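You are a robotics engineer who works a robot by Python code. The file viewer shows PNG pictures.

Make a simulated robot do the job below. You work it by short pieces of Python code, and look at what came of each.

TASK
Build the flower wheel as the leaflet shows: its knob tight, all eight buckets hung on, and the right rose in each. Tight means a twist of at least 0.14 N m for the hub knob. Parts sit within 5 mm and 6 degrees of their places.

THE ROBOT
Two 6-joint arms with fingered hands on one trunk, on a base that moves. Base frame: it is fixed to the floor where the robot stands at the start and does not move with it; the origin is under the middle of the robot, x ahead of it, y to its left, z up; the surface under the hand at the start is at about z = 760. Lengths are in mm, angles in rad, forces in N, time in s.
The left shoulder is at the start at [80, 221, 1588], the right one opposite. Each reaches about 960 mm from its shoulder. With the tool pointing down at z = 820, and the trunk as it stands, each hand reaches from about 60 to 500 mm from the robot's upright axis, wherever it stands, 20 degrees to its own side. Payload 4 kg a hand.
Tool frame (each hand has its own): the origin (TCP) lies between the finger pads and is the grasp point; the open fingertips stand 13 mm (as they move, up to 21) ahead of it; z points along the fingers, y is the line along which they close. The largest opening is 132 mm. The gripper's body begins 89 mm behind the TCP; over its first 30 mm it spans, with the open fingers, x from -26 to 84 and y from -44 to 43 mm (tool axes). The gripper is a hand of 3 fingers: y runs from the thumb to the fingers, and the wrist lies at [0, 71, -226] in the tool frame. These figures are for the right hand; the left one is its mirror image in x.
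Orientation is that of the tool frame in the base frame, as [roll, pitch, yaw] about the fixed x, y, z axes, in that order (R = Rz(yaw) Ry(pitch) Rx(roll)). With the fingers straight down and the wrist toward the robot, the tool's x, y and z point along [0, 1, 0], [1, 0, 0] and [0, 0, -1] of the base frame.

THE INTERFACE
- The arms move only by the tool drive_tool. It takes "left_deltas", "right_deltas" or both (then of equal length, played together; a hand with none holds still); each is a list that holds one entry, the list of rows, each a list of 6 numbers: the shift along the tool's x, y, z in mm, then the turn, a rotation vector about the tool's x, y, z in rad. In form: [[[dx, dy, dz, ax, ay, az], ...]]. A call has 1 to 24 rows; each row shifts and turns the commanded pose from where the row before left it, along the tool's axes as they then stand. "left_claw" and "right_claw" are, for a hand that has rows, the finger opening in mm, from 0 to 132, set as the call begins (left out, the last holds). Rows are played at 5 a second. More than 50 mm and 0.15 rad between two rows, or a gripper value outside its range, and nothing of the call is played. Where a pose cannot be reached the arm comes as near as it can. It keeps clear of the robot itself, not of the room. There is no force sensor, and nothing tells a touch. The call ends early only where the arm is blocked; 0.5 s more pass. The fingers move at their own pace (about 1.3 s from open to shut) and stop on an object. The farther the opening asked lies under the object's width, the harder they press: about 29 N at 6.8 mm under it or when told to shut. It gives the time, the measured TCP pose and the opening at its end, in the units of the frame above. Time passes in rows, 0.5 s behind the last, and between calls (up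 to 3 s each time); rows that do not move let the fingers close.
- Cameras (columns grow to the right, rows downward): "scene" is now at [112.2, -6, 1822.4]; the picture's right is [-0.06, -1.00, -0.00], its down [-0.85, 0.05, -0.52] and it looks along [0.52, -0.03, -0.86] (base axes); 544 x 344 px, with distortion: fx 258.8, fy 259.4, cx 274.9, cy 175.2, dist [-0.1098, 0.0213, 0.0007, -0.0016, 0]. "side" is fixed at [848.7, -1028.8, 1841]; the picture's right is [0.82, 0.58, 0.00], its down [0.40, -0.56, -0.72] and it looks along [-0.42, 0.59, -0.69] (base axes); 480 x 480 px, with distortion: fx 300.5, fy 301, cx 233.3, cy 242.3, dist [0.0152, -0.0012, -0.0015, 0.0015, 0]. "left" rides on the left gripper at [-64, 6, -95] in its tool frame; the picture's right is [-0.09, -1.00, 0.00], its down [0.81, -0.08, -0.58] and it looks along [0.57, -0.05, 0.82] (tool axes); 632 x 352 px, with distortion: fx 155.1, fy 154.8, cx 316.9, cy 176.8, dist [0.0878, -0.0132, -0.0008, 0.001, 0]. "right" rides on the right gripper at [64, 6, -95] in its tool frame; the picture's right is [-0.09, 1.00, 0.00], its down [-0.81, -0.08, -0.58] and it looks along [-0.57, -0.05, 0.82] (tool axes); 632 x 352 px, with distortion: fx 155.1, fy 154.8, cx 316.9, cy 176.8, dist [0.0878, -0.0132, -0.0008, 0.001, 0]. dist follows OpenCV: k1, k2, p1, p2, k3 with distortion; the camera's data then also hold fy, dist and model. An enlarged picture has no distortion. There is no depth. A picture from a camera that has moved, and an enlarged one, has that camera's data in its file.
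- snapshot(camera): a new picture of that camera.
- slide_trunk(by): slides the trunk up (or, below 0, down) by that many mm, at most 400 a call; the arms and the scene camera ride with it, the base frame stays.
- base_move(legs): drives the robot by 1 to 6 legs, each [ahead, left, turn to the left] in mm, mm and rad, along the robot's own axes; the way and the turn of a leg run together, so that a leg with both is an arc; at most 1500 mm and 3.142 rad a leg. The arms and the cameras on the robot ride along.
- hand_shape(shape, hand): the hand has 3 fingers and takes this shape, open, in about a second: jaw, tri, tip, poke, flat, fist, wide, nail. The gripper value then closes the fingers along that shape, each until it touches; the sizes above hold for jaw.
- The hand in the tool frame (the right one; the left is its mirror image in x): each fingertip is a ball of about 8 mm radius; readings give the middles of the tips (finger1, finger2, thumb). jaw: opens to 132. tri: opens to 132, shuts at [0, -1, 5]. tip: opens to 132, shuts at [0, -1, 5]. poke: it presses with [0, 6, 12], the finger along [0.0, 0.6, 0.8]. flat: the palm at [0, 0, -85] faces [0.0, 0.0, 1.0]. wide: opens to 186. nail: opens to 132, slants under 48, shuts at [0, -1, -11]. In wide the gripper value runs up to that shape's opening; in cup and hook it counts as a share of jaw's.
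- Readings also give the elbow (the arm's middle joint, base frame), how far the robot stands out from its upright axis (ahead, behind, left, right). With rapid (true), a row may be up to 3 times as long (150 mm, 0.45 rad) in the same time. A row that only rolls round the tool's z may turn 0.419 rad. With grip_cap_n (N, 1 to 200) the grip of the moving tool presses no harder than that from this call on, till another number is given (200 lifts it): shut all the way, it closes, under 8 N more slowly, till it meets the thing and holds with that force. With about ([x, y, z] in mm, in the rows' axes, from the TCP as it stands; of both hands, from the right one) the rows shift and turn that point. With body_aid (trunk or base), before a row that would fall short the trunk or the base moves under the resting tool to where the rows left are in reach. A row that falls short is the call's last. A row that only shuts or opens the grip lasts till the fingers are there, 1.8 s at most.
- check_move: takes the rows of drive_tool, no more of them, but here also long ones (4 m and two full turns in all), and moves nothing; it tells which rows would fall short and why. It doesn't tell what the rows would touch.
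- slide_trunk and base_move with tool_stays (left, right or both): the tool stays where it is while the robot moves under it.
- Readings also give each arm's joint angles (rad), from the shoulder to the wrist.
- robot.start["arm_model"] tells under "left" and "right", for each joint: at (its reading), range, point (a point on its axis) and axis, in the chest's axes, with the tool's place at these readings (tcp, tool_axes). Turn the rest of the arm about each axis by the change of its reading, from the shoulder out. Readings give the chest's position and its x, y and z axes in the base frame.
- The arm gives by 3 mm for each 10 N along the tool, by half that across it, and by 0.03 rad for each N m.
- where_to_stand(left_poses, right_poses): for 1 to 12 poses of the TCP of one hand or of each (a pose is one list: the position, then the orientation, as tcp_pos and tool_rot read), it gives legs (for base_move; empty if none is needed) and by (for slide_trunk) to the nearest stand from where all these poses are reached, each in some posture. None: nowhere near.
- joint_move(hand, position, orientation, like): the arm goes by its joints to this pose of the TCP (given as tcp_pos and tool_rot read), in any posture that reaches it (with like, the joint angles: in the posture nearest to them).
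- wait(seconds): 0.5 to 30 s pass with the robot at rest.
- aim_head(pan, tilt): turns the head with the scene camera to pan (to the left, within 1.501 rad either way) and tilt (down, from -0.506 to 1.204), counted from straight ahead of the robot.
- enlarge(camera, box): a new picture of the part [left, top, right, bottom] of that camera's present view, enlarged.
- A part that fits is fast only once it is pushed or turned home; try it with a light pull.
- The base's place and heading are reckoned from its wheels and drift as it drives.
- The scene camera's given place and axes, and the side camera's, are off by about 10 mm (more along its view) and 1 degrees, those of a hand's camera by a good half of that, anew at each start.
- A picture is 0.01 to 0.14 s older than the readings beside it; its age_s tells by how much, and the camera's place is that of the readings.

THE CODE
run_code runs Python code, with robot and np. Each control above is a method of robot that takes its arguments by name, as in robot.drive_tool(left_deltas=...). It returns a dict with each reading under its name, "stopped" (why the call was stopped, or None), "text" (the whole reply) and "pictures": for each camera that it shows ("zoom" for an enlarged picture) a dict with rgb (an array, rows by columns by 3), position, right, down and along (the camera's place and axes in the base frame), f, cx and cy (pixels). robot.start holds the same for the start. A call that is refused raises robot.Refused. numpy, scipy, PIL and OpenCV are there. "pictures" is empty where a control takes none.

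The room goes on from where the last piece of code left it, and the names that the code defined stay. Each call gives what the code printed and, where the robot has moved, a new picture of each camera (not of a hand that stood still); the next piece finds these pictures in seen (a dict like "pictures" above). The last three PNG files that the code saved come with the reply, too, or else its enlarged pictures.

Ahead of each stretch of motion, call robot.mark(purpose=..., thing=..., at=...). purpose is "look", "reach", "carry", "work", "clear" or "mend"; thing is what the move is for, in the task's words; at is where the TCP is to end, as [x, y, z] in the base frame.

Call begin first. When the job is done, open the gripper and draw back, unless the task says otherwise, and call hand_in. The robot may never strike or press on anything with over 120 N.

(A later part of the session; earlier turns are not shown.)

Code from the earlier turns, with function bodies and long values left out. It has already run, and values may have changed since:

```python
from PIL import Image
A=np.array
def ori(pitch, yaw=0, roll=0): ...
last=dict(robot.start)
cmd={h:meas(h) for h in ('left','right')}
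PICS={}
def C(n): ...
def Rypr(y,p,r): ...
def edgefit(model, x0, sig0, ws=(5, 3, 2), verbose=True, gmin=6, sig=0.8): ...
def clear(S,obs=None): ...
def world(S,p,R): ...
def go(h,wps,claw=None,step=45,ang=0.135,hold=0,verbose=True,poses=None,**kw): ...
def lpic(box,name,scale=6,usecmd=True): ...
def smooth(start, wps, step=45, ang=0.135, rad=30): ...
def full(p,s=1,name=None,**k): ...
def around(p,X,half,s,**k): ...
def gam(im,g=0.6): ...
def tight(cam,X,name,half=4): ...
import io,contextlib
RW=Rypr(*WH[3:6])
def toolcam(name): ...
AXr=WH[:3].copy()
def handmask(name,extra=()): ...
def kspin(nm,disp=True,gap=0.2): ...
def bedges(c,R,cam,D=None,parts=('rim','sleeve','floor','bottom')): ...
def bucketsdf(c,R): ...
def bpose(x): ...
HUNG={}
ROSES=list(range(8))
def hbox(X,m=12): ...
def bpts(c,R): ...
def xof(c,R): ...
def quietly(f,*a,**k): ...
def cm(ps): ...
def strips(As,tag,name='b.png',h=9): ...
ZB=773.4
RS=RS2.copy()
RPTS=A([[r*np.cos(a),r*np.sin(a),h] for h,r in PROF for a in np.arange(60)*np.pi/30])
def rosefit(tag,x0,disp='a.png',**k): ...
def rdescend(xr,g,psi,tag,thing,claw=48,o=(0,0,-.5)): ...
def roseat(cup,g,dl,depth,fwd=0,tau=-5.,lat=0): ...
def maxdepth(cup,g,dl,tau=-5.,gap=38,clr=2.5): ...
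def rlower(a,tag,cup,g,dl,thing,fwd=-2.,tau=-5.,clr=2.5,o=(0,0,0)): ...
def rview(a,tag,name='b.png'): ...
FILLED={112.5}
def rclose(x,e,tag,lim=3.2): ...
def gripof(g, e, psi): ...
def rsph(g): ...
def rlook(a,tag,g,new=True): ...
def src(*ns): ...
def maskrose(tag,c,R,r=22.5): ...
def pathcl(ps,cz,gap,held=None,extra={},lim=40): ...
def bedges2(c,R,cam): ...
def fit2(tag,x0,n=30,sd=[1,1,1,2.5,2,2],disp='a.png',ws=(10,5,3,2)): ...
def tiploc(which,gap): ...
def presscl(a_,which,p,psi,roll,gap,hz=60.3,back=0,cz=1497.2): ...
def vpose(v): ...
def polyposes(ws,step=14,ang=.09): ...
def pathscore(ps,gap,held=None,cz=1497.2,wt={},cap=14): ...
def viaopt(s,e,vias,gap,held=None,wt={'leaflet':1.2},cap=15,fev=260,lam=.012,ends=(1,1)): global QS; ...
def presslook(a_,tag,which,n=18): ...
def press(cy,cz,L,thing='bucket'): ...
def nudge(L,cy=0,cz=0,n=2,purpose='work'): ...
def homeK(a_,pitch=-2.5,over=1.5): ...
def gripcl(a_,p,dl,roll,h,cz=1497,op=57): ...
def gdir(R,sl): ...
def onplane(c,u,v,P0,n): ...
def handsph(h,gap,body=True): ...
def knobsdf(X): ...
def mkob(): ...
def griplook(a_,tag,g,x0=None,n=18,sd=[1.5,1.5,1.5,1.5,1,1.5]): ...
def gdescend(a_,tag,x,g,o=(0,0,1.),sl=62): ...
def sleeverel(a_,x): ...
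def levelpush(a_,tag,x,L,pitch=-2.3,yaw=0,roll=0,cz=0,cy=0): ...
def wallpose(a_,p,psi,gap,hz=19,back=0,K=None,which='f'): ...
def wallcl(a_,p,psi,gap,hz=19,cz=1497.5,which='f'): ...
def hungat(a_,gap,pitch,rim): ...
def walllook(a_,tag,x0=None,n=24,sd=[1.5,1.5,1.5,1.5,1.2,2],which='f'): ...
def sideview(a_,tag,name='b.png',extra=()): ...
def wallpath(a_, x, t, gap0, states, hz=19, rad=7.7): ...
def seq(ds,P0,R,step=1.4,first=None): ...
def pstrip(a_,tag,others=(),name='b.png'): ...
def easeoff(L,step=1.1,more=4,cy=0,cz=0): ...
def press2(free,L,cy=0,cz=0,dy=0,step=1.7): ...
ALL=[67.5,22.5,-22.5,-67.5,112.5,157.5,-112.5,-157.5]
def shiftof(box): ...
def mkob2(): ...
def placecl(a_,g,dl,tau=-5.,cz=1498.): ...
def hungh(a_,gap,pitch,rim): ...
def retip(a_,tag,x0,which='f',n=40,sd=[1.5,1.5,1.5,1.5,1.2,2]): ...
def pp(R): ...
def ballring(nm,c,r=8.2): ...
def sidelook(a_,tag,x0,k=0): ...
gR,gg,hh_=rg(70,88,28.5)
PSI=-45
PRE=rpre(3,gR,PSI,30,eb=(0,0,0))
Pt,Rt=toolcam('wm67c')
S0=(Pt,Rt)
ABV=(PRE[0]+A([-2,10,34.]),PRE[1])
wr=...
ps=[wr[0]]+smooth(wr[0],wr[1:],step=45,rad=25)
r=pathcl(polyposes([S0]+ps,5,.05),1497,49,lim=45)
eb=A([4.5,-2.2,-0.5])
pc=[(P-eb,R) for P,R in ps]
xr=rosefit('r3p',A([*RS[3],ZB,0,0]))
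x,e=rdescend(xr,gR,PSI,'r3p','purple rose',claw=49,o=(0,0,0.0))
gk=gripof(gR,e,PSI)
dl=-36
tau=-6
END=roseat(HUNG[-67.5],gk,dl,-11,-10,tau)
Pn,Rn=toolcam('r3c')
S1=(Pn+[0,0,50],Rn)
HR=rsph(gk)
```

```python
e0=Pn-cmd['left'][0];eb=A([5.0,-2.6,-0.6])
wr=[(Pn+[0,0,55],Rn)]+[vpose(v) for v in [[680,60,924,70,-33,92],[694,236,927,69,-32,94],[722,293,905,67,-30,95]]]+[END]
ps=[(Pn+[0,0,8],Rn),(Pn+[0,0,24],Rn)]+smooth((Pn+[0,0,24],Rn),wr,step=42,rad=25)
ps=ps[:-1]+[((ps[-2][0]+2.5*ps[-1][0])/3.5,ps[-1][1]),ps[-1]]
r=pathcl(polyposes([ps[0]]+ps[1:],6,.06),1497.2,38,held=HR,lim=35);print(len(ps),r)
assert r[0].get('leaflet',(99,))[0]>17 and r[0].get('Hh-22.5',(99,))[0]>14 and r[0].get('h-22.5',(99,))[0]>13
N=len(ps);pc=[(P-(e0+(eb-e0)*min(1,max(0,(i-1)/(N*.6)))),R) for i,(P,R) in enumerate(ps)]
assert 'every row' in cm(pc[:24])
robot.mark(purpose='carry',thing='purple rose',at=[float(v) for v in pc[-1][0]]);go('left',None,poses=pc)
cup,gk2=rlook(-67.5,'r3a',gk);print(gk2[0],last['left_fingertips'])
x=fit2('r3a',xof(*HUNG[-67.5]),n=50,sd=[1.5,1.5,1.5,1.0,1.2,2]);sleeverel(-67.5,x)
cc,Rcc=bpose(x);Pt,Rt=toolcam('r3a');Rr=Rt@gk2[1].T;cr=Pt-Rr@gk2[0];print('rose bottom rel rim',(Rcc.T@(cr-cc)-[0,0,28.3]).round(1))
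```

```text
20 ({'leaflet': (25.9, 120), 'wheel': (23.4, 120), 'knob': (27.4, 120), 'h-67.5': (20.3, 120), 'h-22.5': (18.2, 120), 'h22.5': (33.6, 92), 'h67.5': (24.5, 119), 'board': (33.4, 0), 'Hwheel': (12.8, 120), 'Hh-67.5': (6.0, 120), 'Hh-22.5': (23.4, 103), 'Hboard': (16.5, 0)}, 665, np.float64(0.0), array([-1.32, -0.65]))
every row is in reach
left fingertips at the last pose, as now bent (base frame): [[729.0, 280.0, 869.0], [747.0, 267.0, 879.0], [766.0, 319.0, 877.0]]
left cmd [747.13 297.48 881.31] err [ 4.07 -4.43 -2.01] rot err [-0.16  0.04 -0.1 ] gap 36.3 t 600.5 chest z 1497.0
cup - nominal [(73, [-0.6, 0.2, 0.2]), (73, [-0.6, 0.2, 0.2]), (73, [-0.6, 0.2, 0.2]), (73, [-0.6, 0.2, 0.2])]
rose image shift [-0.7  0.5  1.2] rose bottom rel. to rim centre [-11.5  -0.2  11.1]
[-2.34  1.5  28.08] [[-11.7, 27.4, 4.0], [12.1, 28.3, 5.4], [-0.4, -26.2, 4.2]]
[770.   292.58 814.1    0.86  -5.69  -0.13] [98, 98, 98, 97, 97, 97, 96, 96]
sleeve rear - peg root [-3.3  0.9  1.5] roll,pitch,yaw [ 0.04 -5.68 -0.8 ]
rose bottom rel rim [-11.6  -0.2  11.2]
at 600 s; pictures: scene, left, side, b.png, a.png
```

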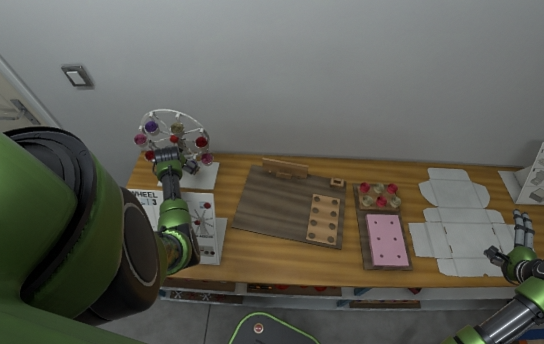

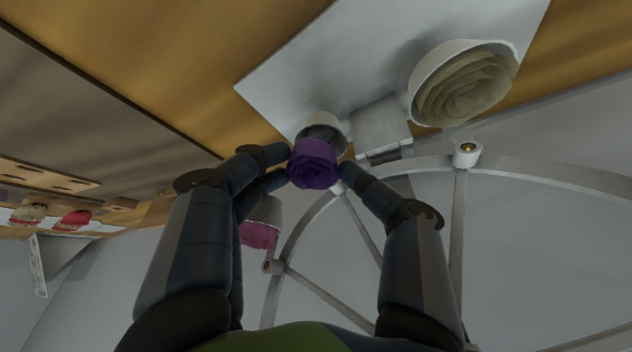

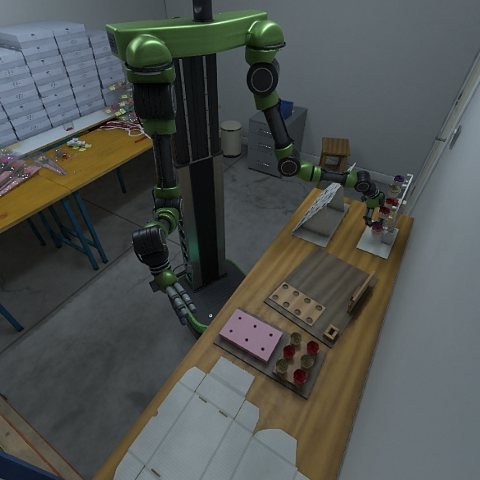

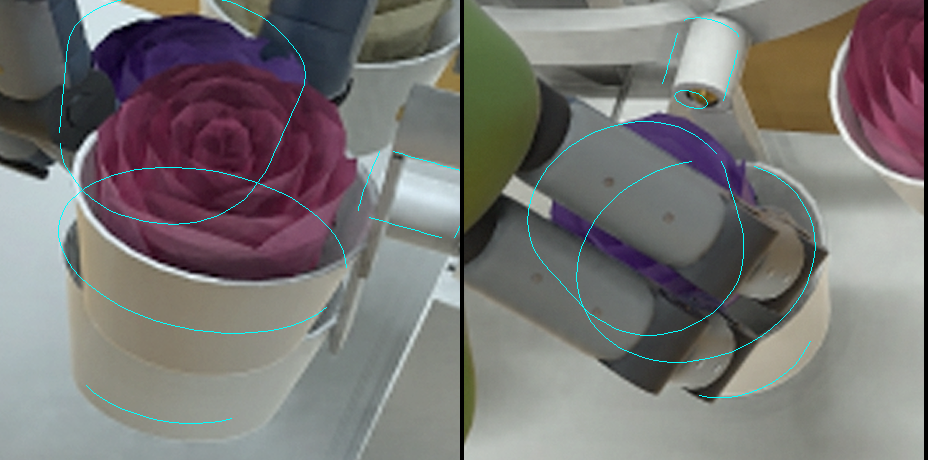

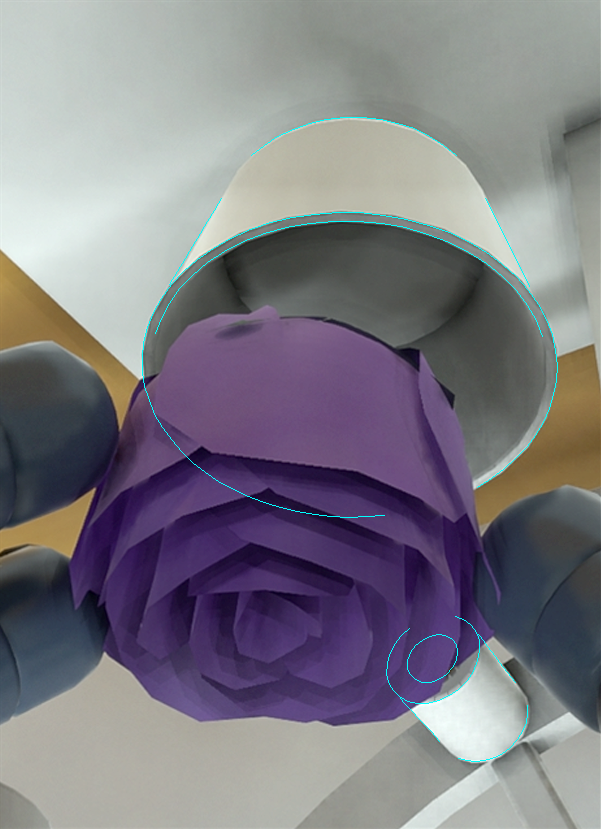

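```python
HUNG[-67.5]=(cc,Rcc);sdb=bucketsdf(cc,Rcc)
dep=maxdepth((cc,Rcc),gk2,dl,tau,clr=2.4)
for g_ in(38,44,48): print(g_,clear(world(handsph('left',g_,False),*roseat((cc,Rcc),gk2,dl,dep,-1.5,tau)),{'o':sdb}))
rlower(-67.5,'r3a',(cc,Rcc),gk2,dl,'purple rose',fwd=-1.5,tau=tau,clr=2.4,o=(-0.3,-0.3,0.9))
lpic(hbox(np.vstack([bpts(cc,Rcc),cr+RPTS[::9]@Rr.T]),8),'r3b');handmask('r3b')
Pt,Rt=toolcam('r3b');Rr=Rt@gk2[1].T;cr=Pt-Rr@gk2[0];print('rose bottom rel rim',(Rcc.T@(cr-cc)-[0,0,28.3]).round(1))
rview(-67.5,'r3v')
gam(full(PICS['r3b'],1.2,gain=1.4,lines=bedges(cc,Rcc,C('r3b')['position'],parts=('rim','sleeve','bottom'))),.8).save('a.png')
```

```text
38 {'o': 2.7460223570790223}
44 {'o': 3.944053187808281}
48 {'o': 4.989862354267345}
depth 9.0
move [ 11.8   0.  -18.2] [0. 0. 0.]
left cmd [758.92 297.52 863.14] err [ 5.58 -4.54 -2.14] rot err [-0.01  0.08 -0.11] gap 36.3 t 601.4 chest z 1497.0
rose bottom rel rim [-0.3 -0.7 -7.9]
at 601 s; pictures: scene, left, side, b.png, a.png
```

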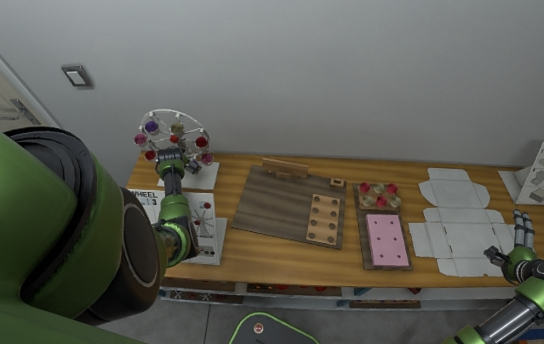

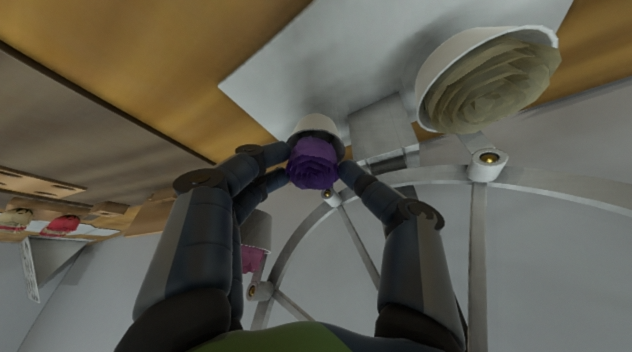

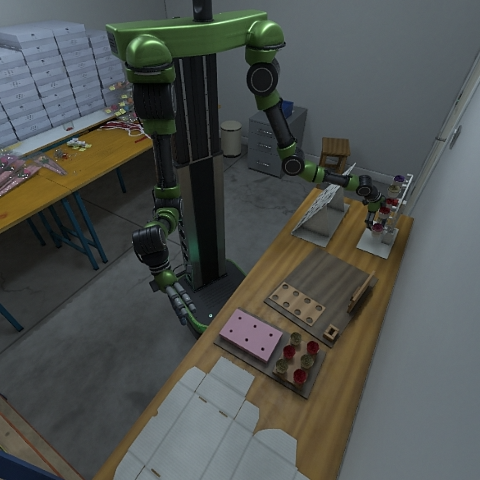

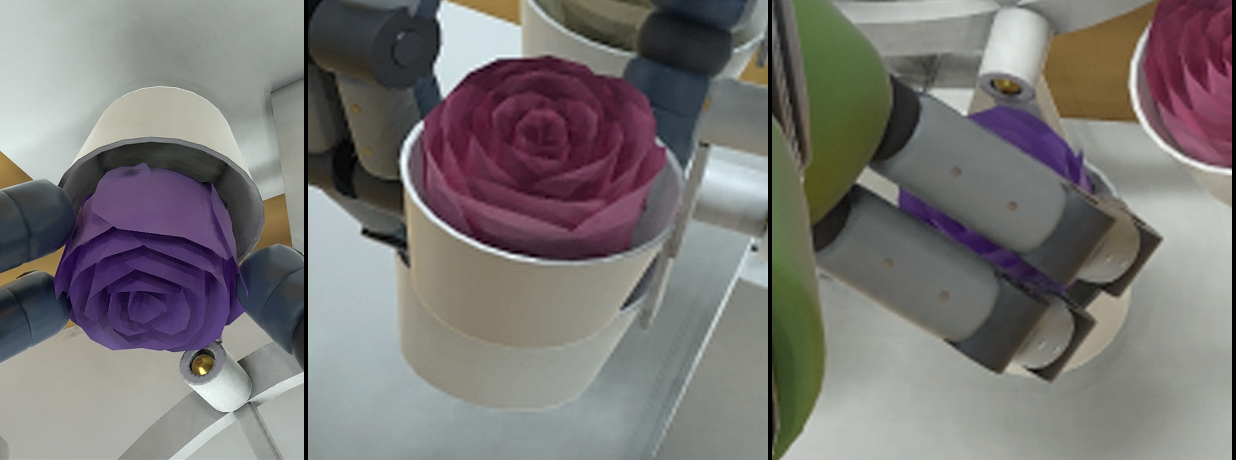

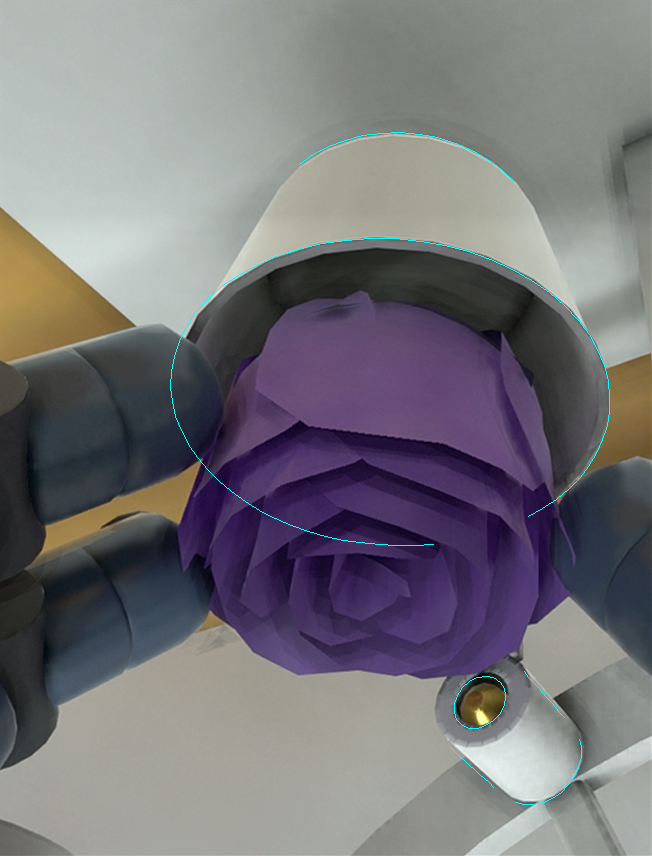

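```python
P,R=cmd['left']
robot.mark(purpose='clear',thing='purple rose',at=[float(v) for v in P]);go('left',None,poses=[(P,R)],claw=48)
FILLED.add(-67.5);rview(-67.5,'r3w','c.png')
x,t=walllook(-67.5,'r3x',which='f',n=40)
strips(ALL,'sE','b.png')
```

```text
left cmd [758.92 297.52 863.14] err [ 5.68 -4.44 -1.94] rot err [-0.11  0.01 -0.02] gap 48.0 t 602.5 chest z 1497.0
[770.99 291.44 813.09   1.39  -6.08  -0.97] [136, 136, 135, 135, 134, 134, 134, 133]
moved [ 1.  -1.1 -1.   0.5 -0.4 -0.8] tip [ -8.7 -31.4  48.7] gap to wall -6.4 tool err [ 4.9 -3.1 -0.9]
sleeve rear - peg root [-2.7  0.9  0.7] roll,pitch,yaw [-0.76 -6.08 -0.32]
at 603 s; pictures: scene, left, side, c.png, a.png, b.png
```

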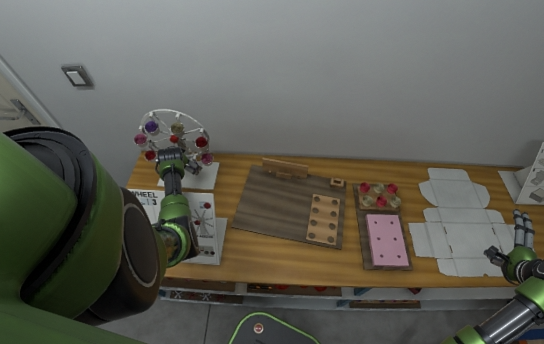

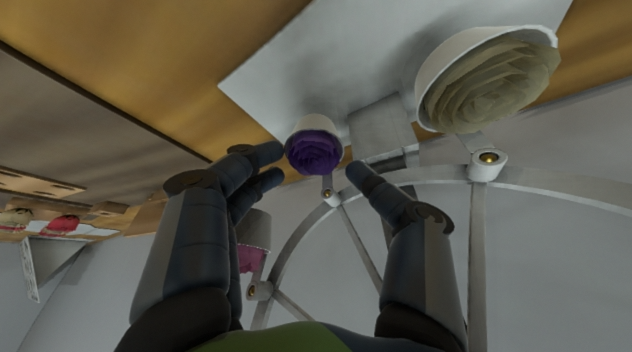

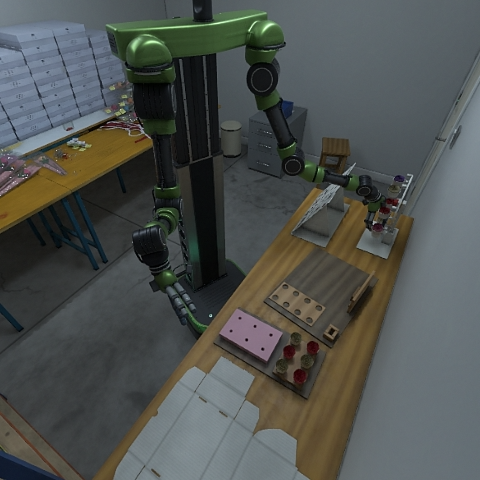

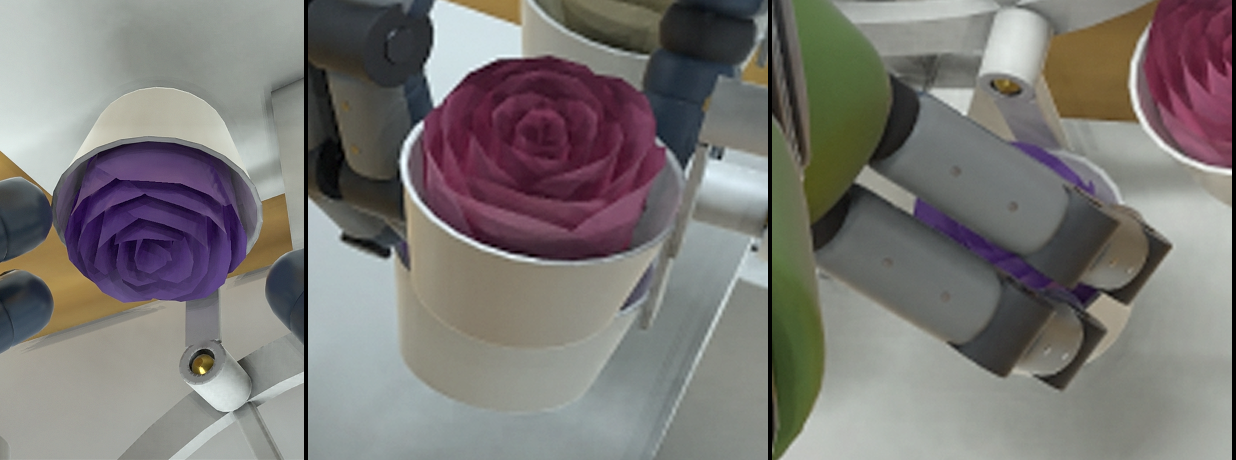

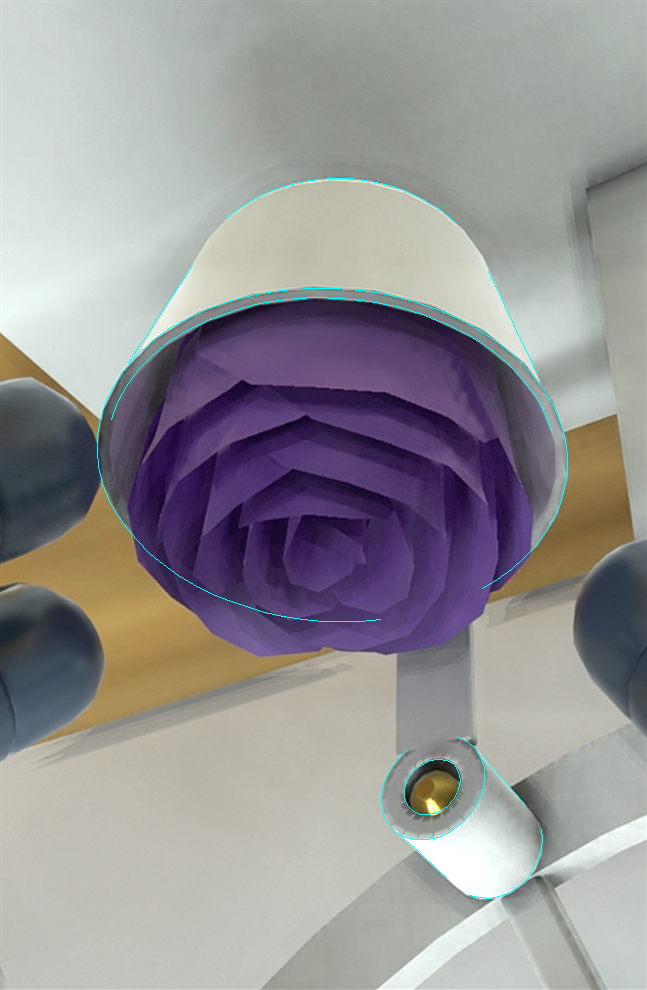

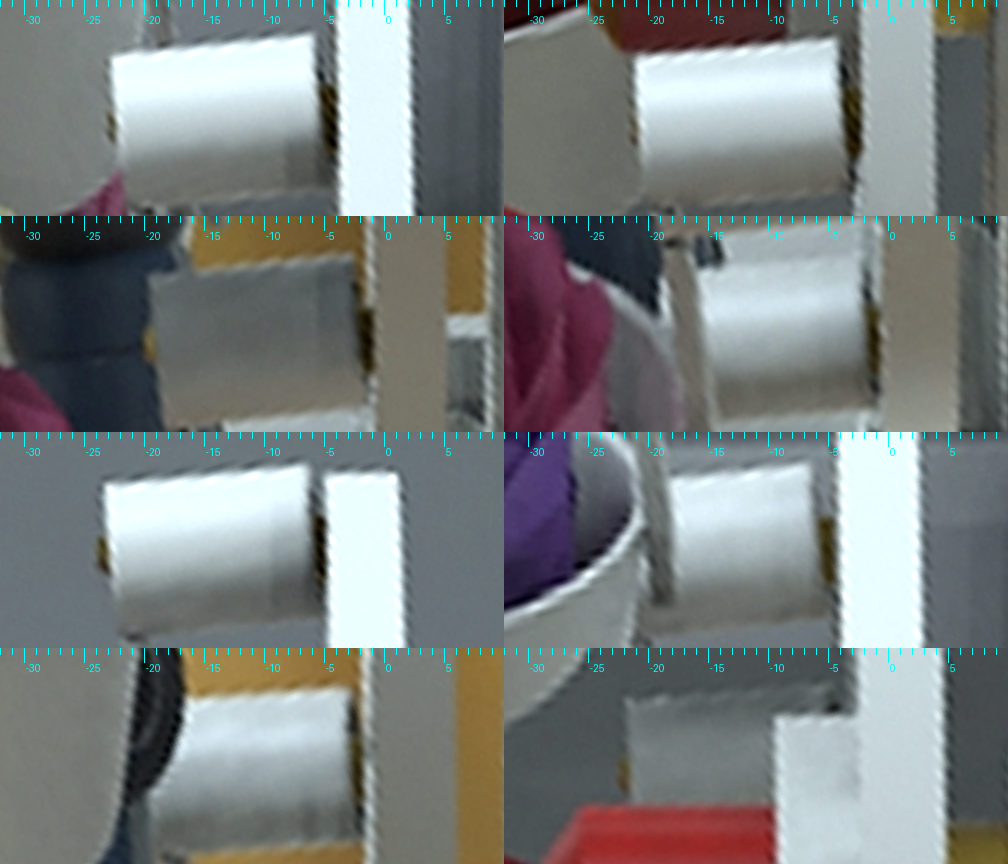

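```python
HUNG[-67.5]=bpose(x);mkob2()
ims=[]
for a in[157.5,112.5,67.5,22.5,-22.5,-157.5]:
    c,Rb=HUNG[a];tight('scene',c+Rb@[10,0,35],'fs%g'%a)
    with contextlib.redirect_stdout(io.StringIO()): ims.append(A(gam(around('fs%g'%a,c+Rb@[10,0,35],170,200/170,gain=1.3,lines=bedges(c,Rb,C('fs%g'%a)['position'],parts=('rim','sleeve','bottom'))),.85)))
h=min(i.shape[0] for i in ims);w=min(i.shape[1] for i in ims);ims=[i[:h,:w] for i in ims]
Image.fromarray(np.vstack([np.hstack(ims[:3]),np.hstack(ims[3:])])).save('a.png')
c,Rb=HUNG[157.5];tight('side',c+Rb@[10,0,35],'fd157')
with contextlib.redirect_stdout(io.StringIO()): gam(around('fd157',c+Rb@[10,0,35],170,2.,gain=1.2),.85).save('b.png')
print({a:xof(*HUNG[a]).round(1).tolist() for a in ALL})
```

```text
{67.5: [766.0, 291.7, 1053.4, 2.2, -5.8, -0.7], 22.5: [770.3, 220.9, 983.2, 0.9, -6.4, -2.8], -22.5: [772.2, 221.7, 884.7, 3.3, -6.1, 0.5], -67.5: [771.0, 291.4, 813.1, 1.4, -6.1, -1.0], 112.5: [763.7, 389.6, 1053.8, 2.0, -5.9, -2.0], 157.5: [761.3, 464.8, 984.2, 3.0, -6.2, 3.2], -112.5: [765.8, 390.0, 814.1, 0.5, -5.7, -2.7], -157.5: [762.1, 464.0, 884.4, 0.0, -5.9, 1.1]}
at 603 s; pictures: a.png, b.png
```

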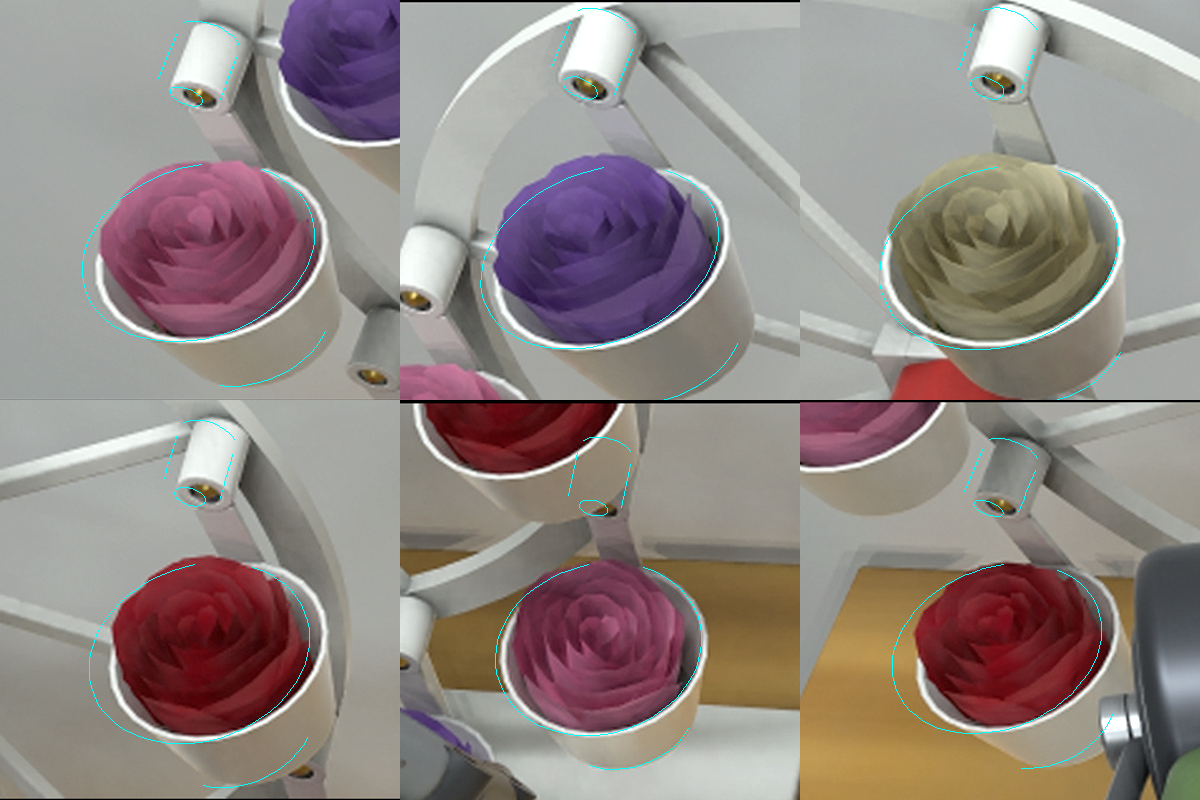

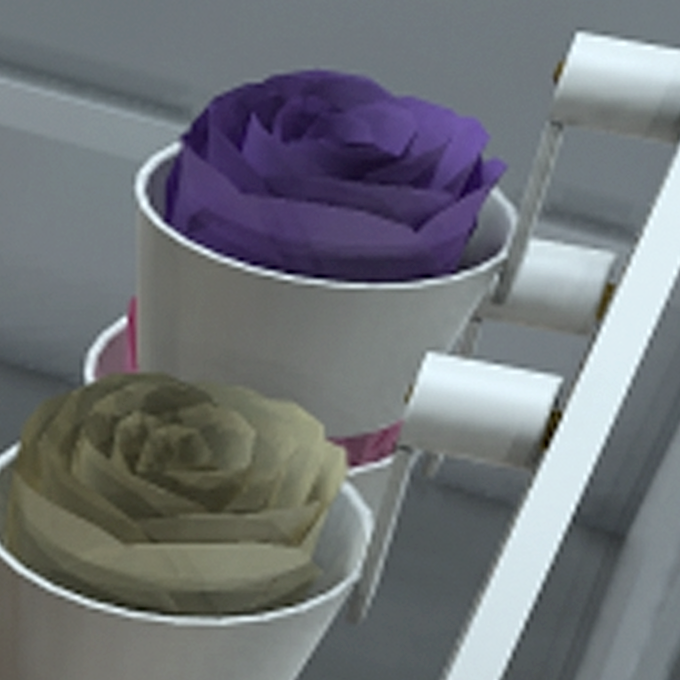

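```python
def scenefit(a,tag,n=36):
    c,Rb=HUNG[a];c=c+[0,-2.5,0];PICS[tag]['mask']=np.zeros(PICS[tag]['rgb'].shape[:2],bool);maskrose(tag,c,Rb,17)
    x0=xof(c,Rb);rs=np.random.RandomState(1);res=[];xb=x0.copy();cam=C(tag)['position']
    for it in range(3):
        for k in range(n//3):
            x1=xb+rs.randn(6)*A([.6,2,.6,1,.4,2.5])/(1+it*1.2);c0,R0=bpose(x1);E=[(e-c0)@R0 for e in bedges2(c0,R0,cam)];m=lambda x:[(tag,A(x[:3])+e@Rypr(*x[3:6]).T) for e in E]
            x,t=quietly(edgefit,m,list(x1),[1,3,1,1.5,.7,4],ws=(8,5,3,2),gmin=3,sig=.8);res.append((int(t.split('inl')[1].split()[0]),x,m(x)))
        res.sort(key=lambda t:-t[0]);xb=res[0][1]
    print(a,[r_[0] for r_ in res[:4]],'rolls',[round(r_[1][5],1) for r_ in res[:6]],end=' ');sleeverel(a,xb)
    with contextlib.redirect_stdout(io.StringIO()): return xb,A(gam(around(tag,c+Rb@[10,0,35],170,200/170,gain=1.3,lines=[e for _,e in res[0][2]]),.85))
ims=[];SF={}
for a in[157.5,112.5,67.5,22.5,-22.5,-157.5]:
    SF[a],im=scenefit(a,'fs%g'%a);ims.append(im)
h=min(i.shape[0] for i in ims);w=min(i.shape[1] for i in ims);ims=[i[:h,:w] for i in ims]
Image.fromarray(np.vstack([np.hstack(ims[:3]),np.hstack(ims[3:])])).save('a.png')
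x,t=walllook(-112.5,'fm112',which='f',n=50,sd=[1.5,2,1.5,1.2,1.2,2.5]) if False else (None,None)
```

```text
157.5 [156, 153, 153, 153] rolls [np.float64(3.8), np.float64(3.6), np.float64(3.6), np.float64(3.7), np.float64(3.7), np.float64(3.7)] sleeve rear - peg root [-4.6  0.9 -1.1] roll,pitch,yaw [ 4.07 -6.18  1.83]
112.5 [148, 147, 147, 147] rolls [np.float64(-2.8), np.float64(-2.8), np.float64(-2.7), np.float64(-2.8), np.float64(-2.7), np.float64(-2.8)] sleeve rear - peg root [-4.3  1.  -1.4] roll,pitch,yaw [-2.49 -6.26  0.57]
67.5 [157, 157, 157, 156] rolls [np.float64(3.2), np.float64(3.2), np.float64(3.2), np.float64(3.2), np.float64(3.3), np.float64(3.2)] sleeve rear - peg root [-3.8  0.6 -1.3] roll,pitch,yaw [ 3.48 -6.49  0.81]
22.5 [148, 148, 147, 147] rolls [np.float64(-5.0), np.float64(-5.0), np.float64(-5.0), np.float64(-5.0), np.float64(-5.0), np.float64(-5.0)] sleeve rear - peg root [-2.9 -0.2 -0.7] roll,pitch,yaw [-4.77 -6.15 -0.67]
-22.5 [120, 120, 120, 120] rolls [np.float64(2.9), np.float64(2.9), np.float64(2.9), np.float64(2.9), np.float64(2.9), np.float64(2.9)] sleeve rear - peg root [-1.7  0.3 -0.3] roll,pitch,yaw [ 3.2  -6.04  2.47]
-157.5 [133, 132, 132, 132] rolls [np.float64(-3.1), np.float64(-3.1), np.float64(-3.1), np.float64(-3.0), np.float64(-3.1), np.float64(-3.1)] sleeve rear - peg root [-3.3  0.2 -1.1] roll,pitch,yaw [-2.91 -5.8  -0.94]
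at 603 s; pictures: a.png
```

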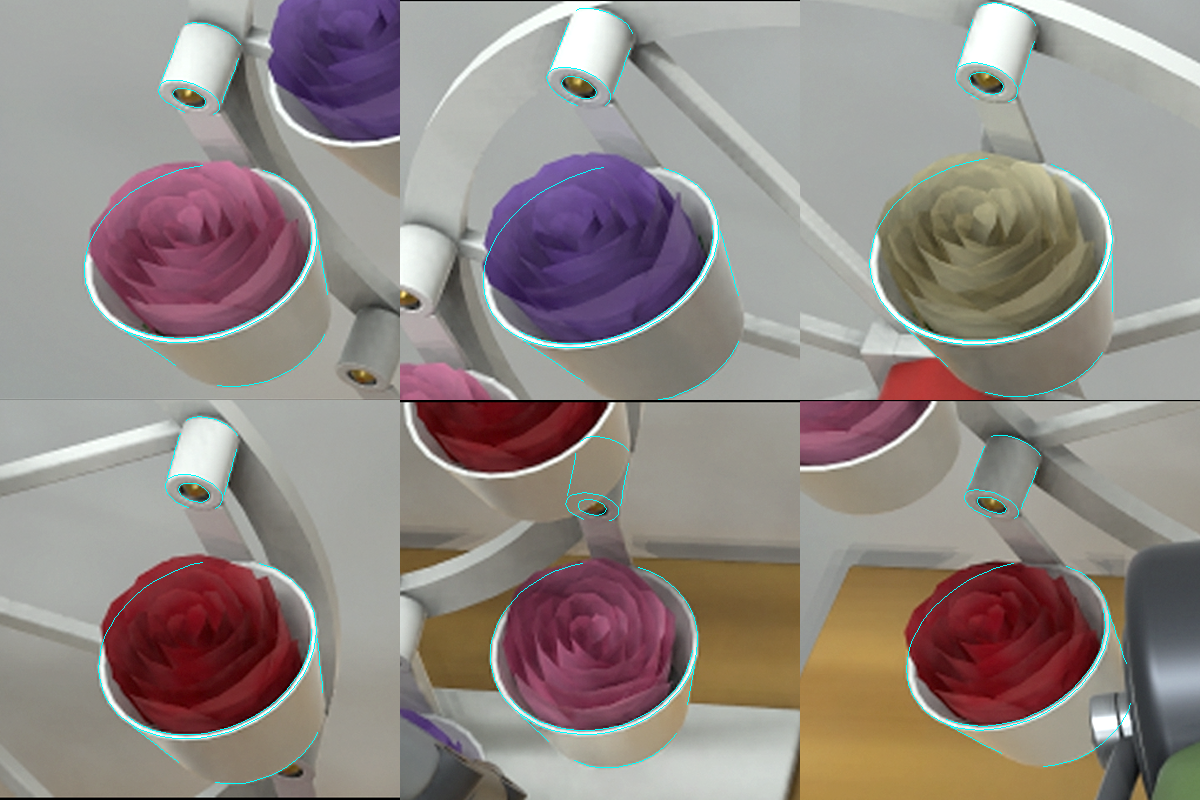

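```python
Pt,Rt=toolcam('r3x');err=Pt-cmd['left'][0];S0=(Pt,Rt);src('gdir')
d=gdir(Rt,42);print(d)
sgn=1 if d[0]<0 else -1
w1=[(Pt+[0,0,3]+sgn*d*3,Rt),(Pt+[0,0,4]+sgn*d*16,Rt)]
w2=[vpose(v) for v in [[722,300,903,67,-29,95],[694,236,929,69,-32,94],[682,90,950,69,-32,92]]]
p1=w1+smooth(w1[-1],w2,step=42,rad=20)
p2=smooth(p1[-1],[vpose([640,-10,1010,66,-32,90]),vpose([585,-70,1060,64,-32,90])],step=42,rad=25)
r1=pathcl(polyposes([S0]+p1,4,.05),1497,48,lim=35);r2=pathcl(polyposes([p1[-1]]+p2,6,.05),1497,132,lim=80);print(len(p1),r1,len(p2),r2,sep='\n')
cm([(P-err,R) for P,R in p1+p2])
```

```text
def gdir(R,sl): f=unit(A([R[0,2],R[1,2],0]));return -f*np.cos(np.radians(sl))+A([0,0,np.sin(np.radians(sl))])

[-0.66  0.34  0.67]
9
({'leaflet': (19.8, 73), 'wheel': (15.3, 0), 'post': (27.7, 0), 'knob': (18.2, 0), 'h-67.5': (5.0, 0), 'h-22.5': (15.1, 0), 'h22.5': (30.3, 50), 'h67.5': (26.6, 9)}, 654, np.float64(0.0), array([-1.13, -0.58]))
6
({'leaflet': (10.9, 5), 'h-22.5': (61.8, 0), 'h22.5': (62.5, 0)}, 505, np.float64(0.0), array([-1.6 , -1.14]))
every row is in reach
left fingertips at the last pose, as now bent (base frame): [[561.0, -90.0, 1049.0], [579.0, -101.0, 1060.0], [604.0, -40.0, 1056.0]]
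at 603 s; pictures: scene, side
```

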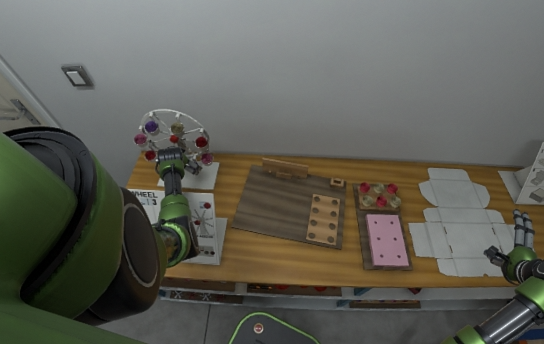

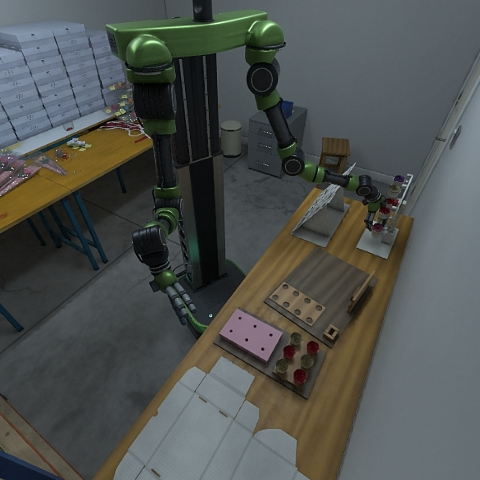

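```python
w2=[vpose(v) for v in [[722,300,903,67,-29,95],[696,236,929,69,-32,94],[696,90,945,69,-32,92]]]
p1=w1+smooth(w1[-1],w2,step=42,rad=20)
p2=smooth(p1[-1],[vpose([688,-10,985,68,-32,90]),vpose([625,-90,1035,66,-32,90])],step=42,rad=25)
r1=pathcl(polyposes([S0]+p1,4,.05),1497,48,lim=35);r2=pathcl(polyposes([p1[-1]]+p2,6,.05),1497,132,lim=80);print(len(p1),r1,len(p2),r2,sep='\n')
assert r1[0]['leaflet'][0]>18 and r2[0]['leaflet'][0]>22 and min(v[0] for v in r1[0].values())>4.5
p1=[(P-err,R) for P,R in p1];p2=[(P-err,R) for P,R in p2];assert 'every row' in cm(p1+p2)
robot.mark(purpose='clear',thing='flower wheel',at=[float(v) for v in p2[-1][0]])
go('left',None,poses=p1);go('left',None,poses=p2,claw=132)
strips(ALL,'sF','b.png')
tight('scene',AXr+[-18,0,0],'kF');kspin('kF')
z=robot.enlarge(camera='scene',box=[120,95,235,205])['pictures']['zoom'];Image.fromarray(A(z['rgb'])).save('c.png')
```

```text
9
({'leaflet': (21.4, 0), 'wheel': (15.3, 0), 'post': (27.7, 0), 'knob': (18.2, 0), 'h-67.5': (5.0, 0), 'h-22.5': (15.1, 0), 'h22.5': (24.2, 52), 'h67.5': (26.6, 9)}, 654, np.float64(0.0), array([-1.11, -0.58]))
6
({'leaflet': (30.7, 4), 'h-22.5': (53.8, 0), 'h22.5': (56.6, 0)}, 521, np.float64(0.0), array([-1.57, -1.12]))
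every row is in reach
left fingertips at the last pose, as now bent (base frame): [[601.0, -110.0, 1025.0], [619.0, -121.0, 1035.0], [644.0, -60.0, 1031.0]]
left cmd [691.09  93.08 945.87] err [ 3.05 -4.23 -2.07] rot err [-0.02 -0.24  0.03] gap 47.9 t 605.1 chest z 1497.0
left cmd [ 620.09  -86.92 1035.87] err [ 8.04 -1.29  0.63] rot err [-0.02  0.01  0.18] gap 131.9 t 607.5 chest z 1497.9
kF spin 4.8 centre [-0.6 -0.4] [(-0.35, 5), (-0.33, 5), (-0.32, 5), (-0.3, 5), (-0.26, 5)]
at 607 s; pictures: scene, left, side, b.png, c.png
```

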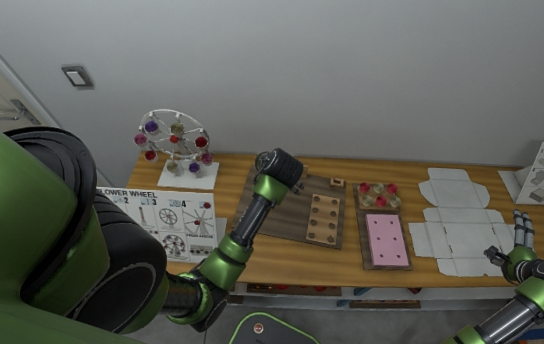

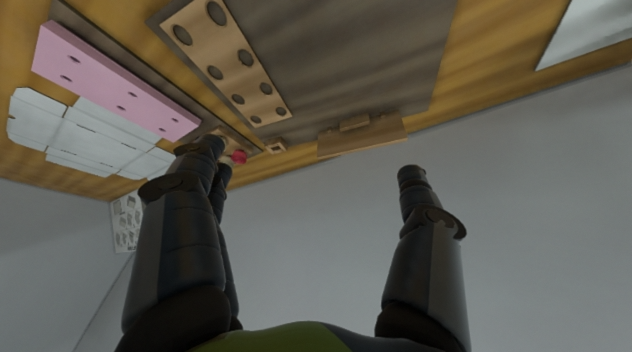

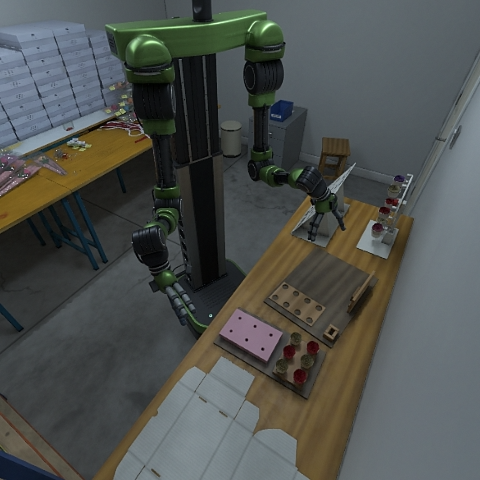

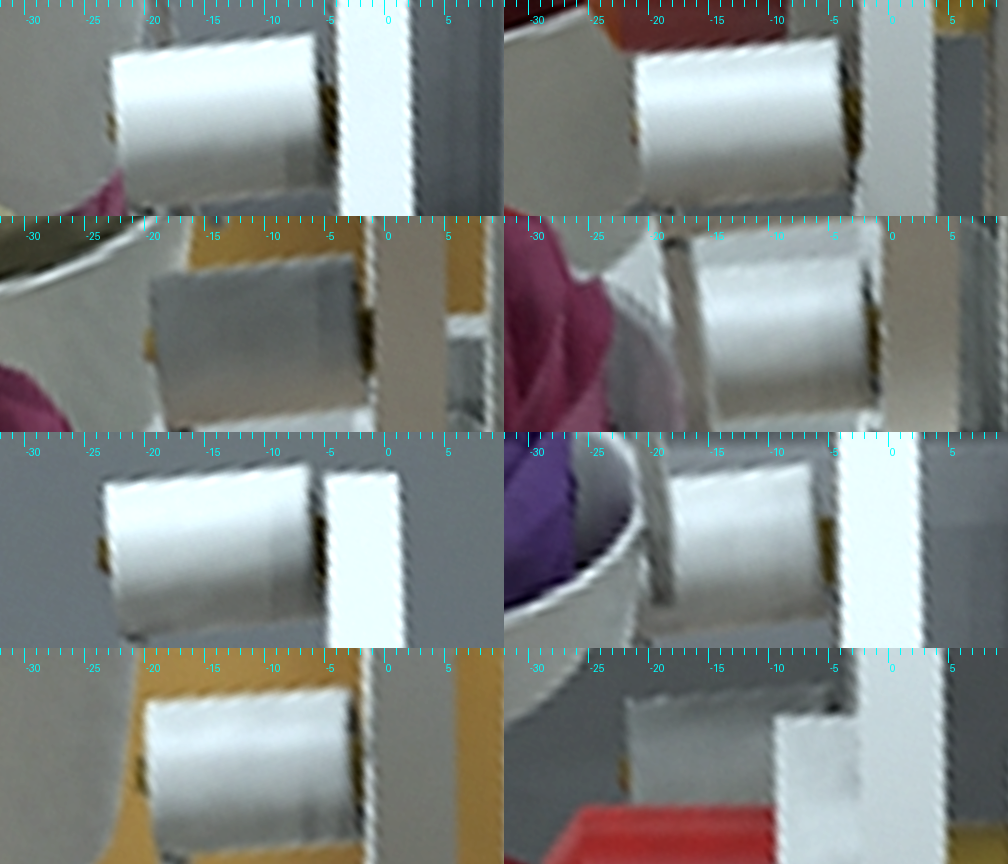

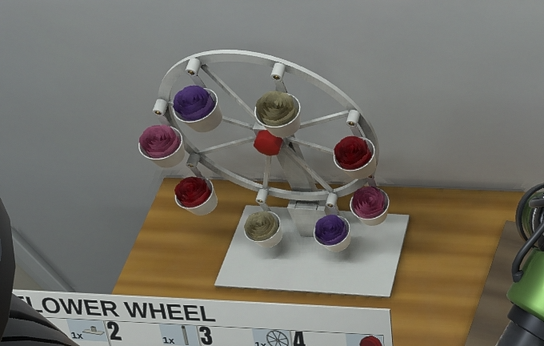

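```python
print(list(PICS)[:40])
z=robot.enlarge(camera='scene',box=[150,200,225,266])['pictures']['zoom'];im=Image.fromarray(A(z['rgb']));im.resize((im.width*2,im.height*2),Image.LANCZOS).save('a.png')
import os;print(sorted(f for f in os.listdir('.') if f.endswith('.png')))
```

```text
['s1', 'd1', 'r1', 's2', 'd2', 'l2', 'l3', 'r3', 's3', 'd3', 'l0', 'd4', 's4', 's5', 'r4', 'd6', 'l5', 'l6', 's7', 'l7', 'l8', 'l9', 'l10', 'l11', 'd11', 'l12', 's12', 'd12', 'l13', 's13', 's14', 'd14', 's15', 'd15', 'l15', 's16', 'd16', 'l16', 's17', 'd17']
['a.png', 'b.png', 'c.png', 'z0.png', 'z1.png', 'z2.png', 'z3.png']
at 607 s; pictures: a.png
```

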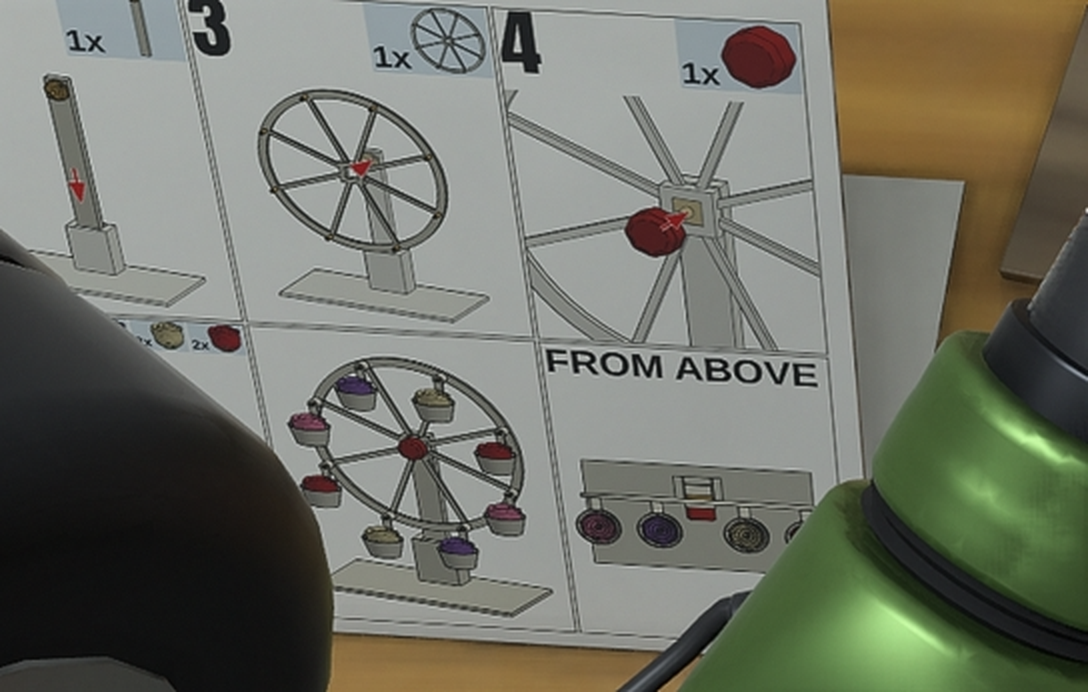

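Request:
hand_in()

```text
Handed in.
```

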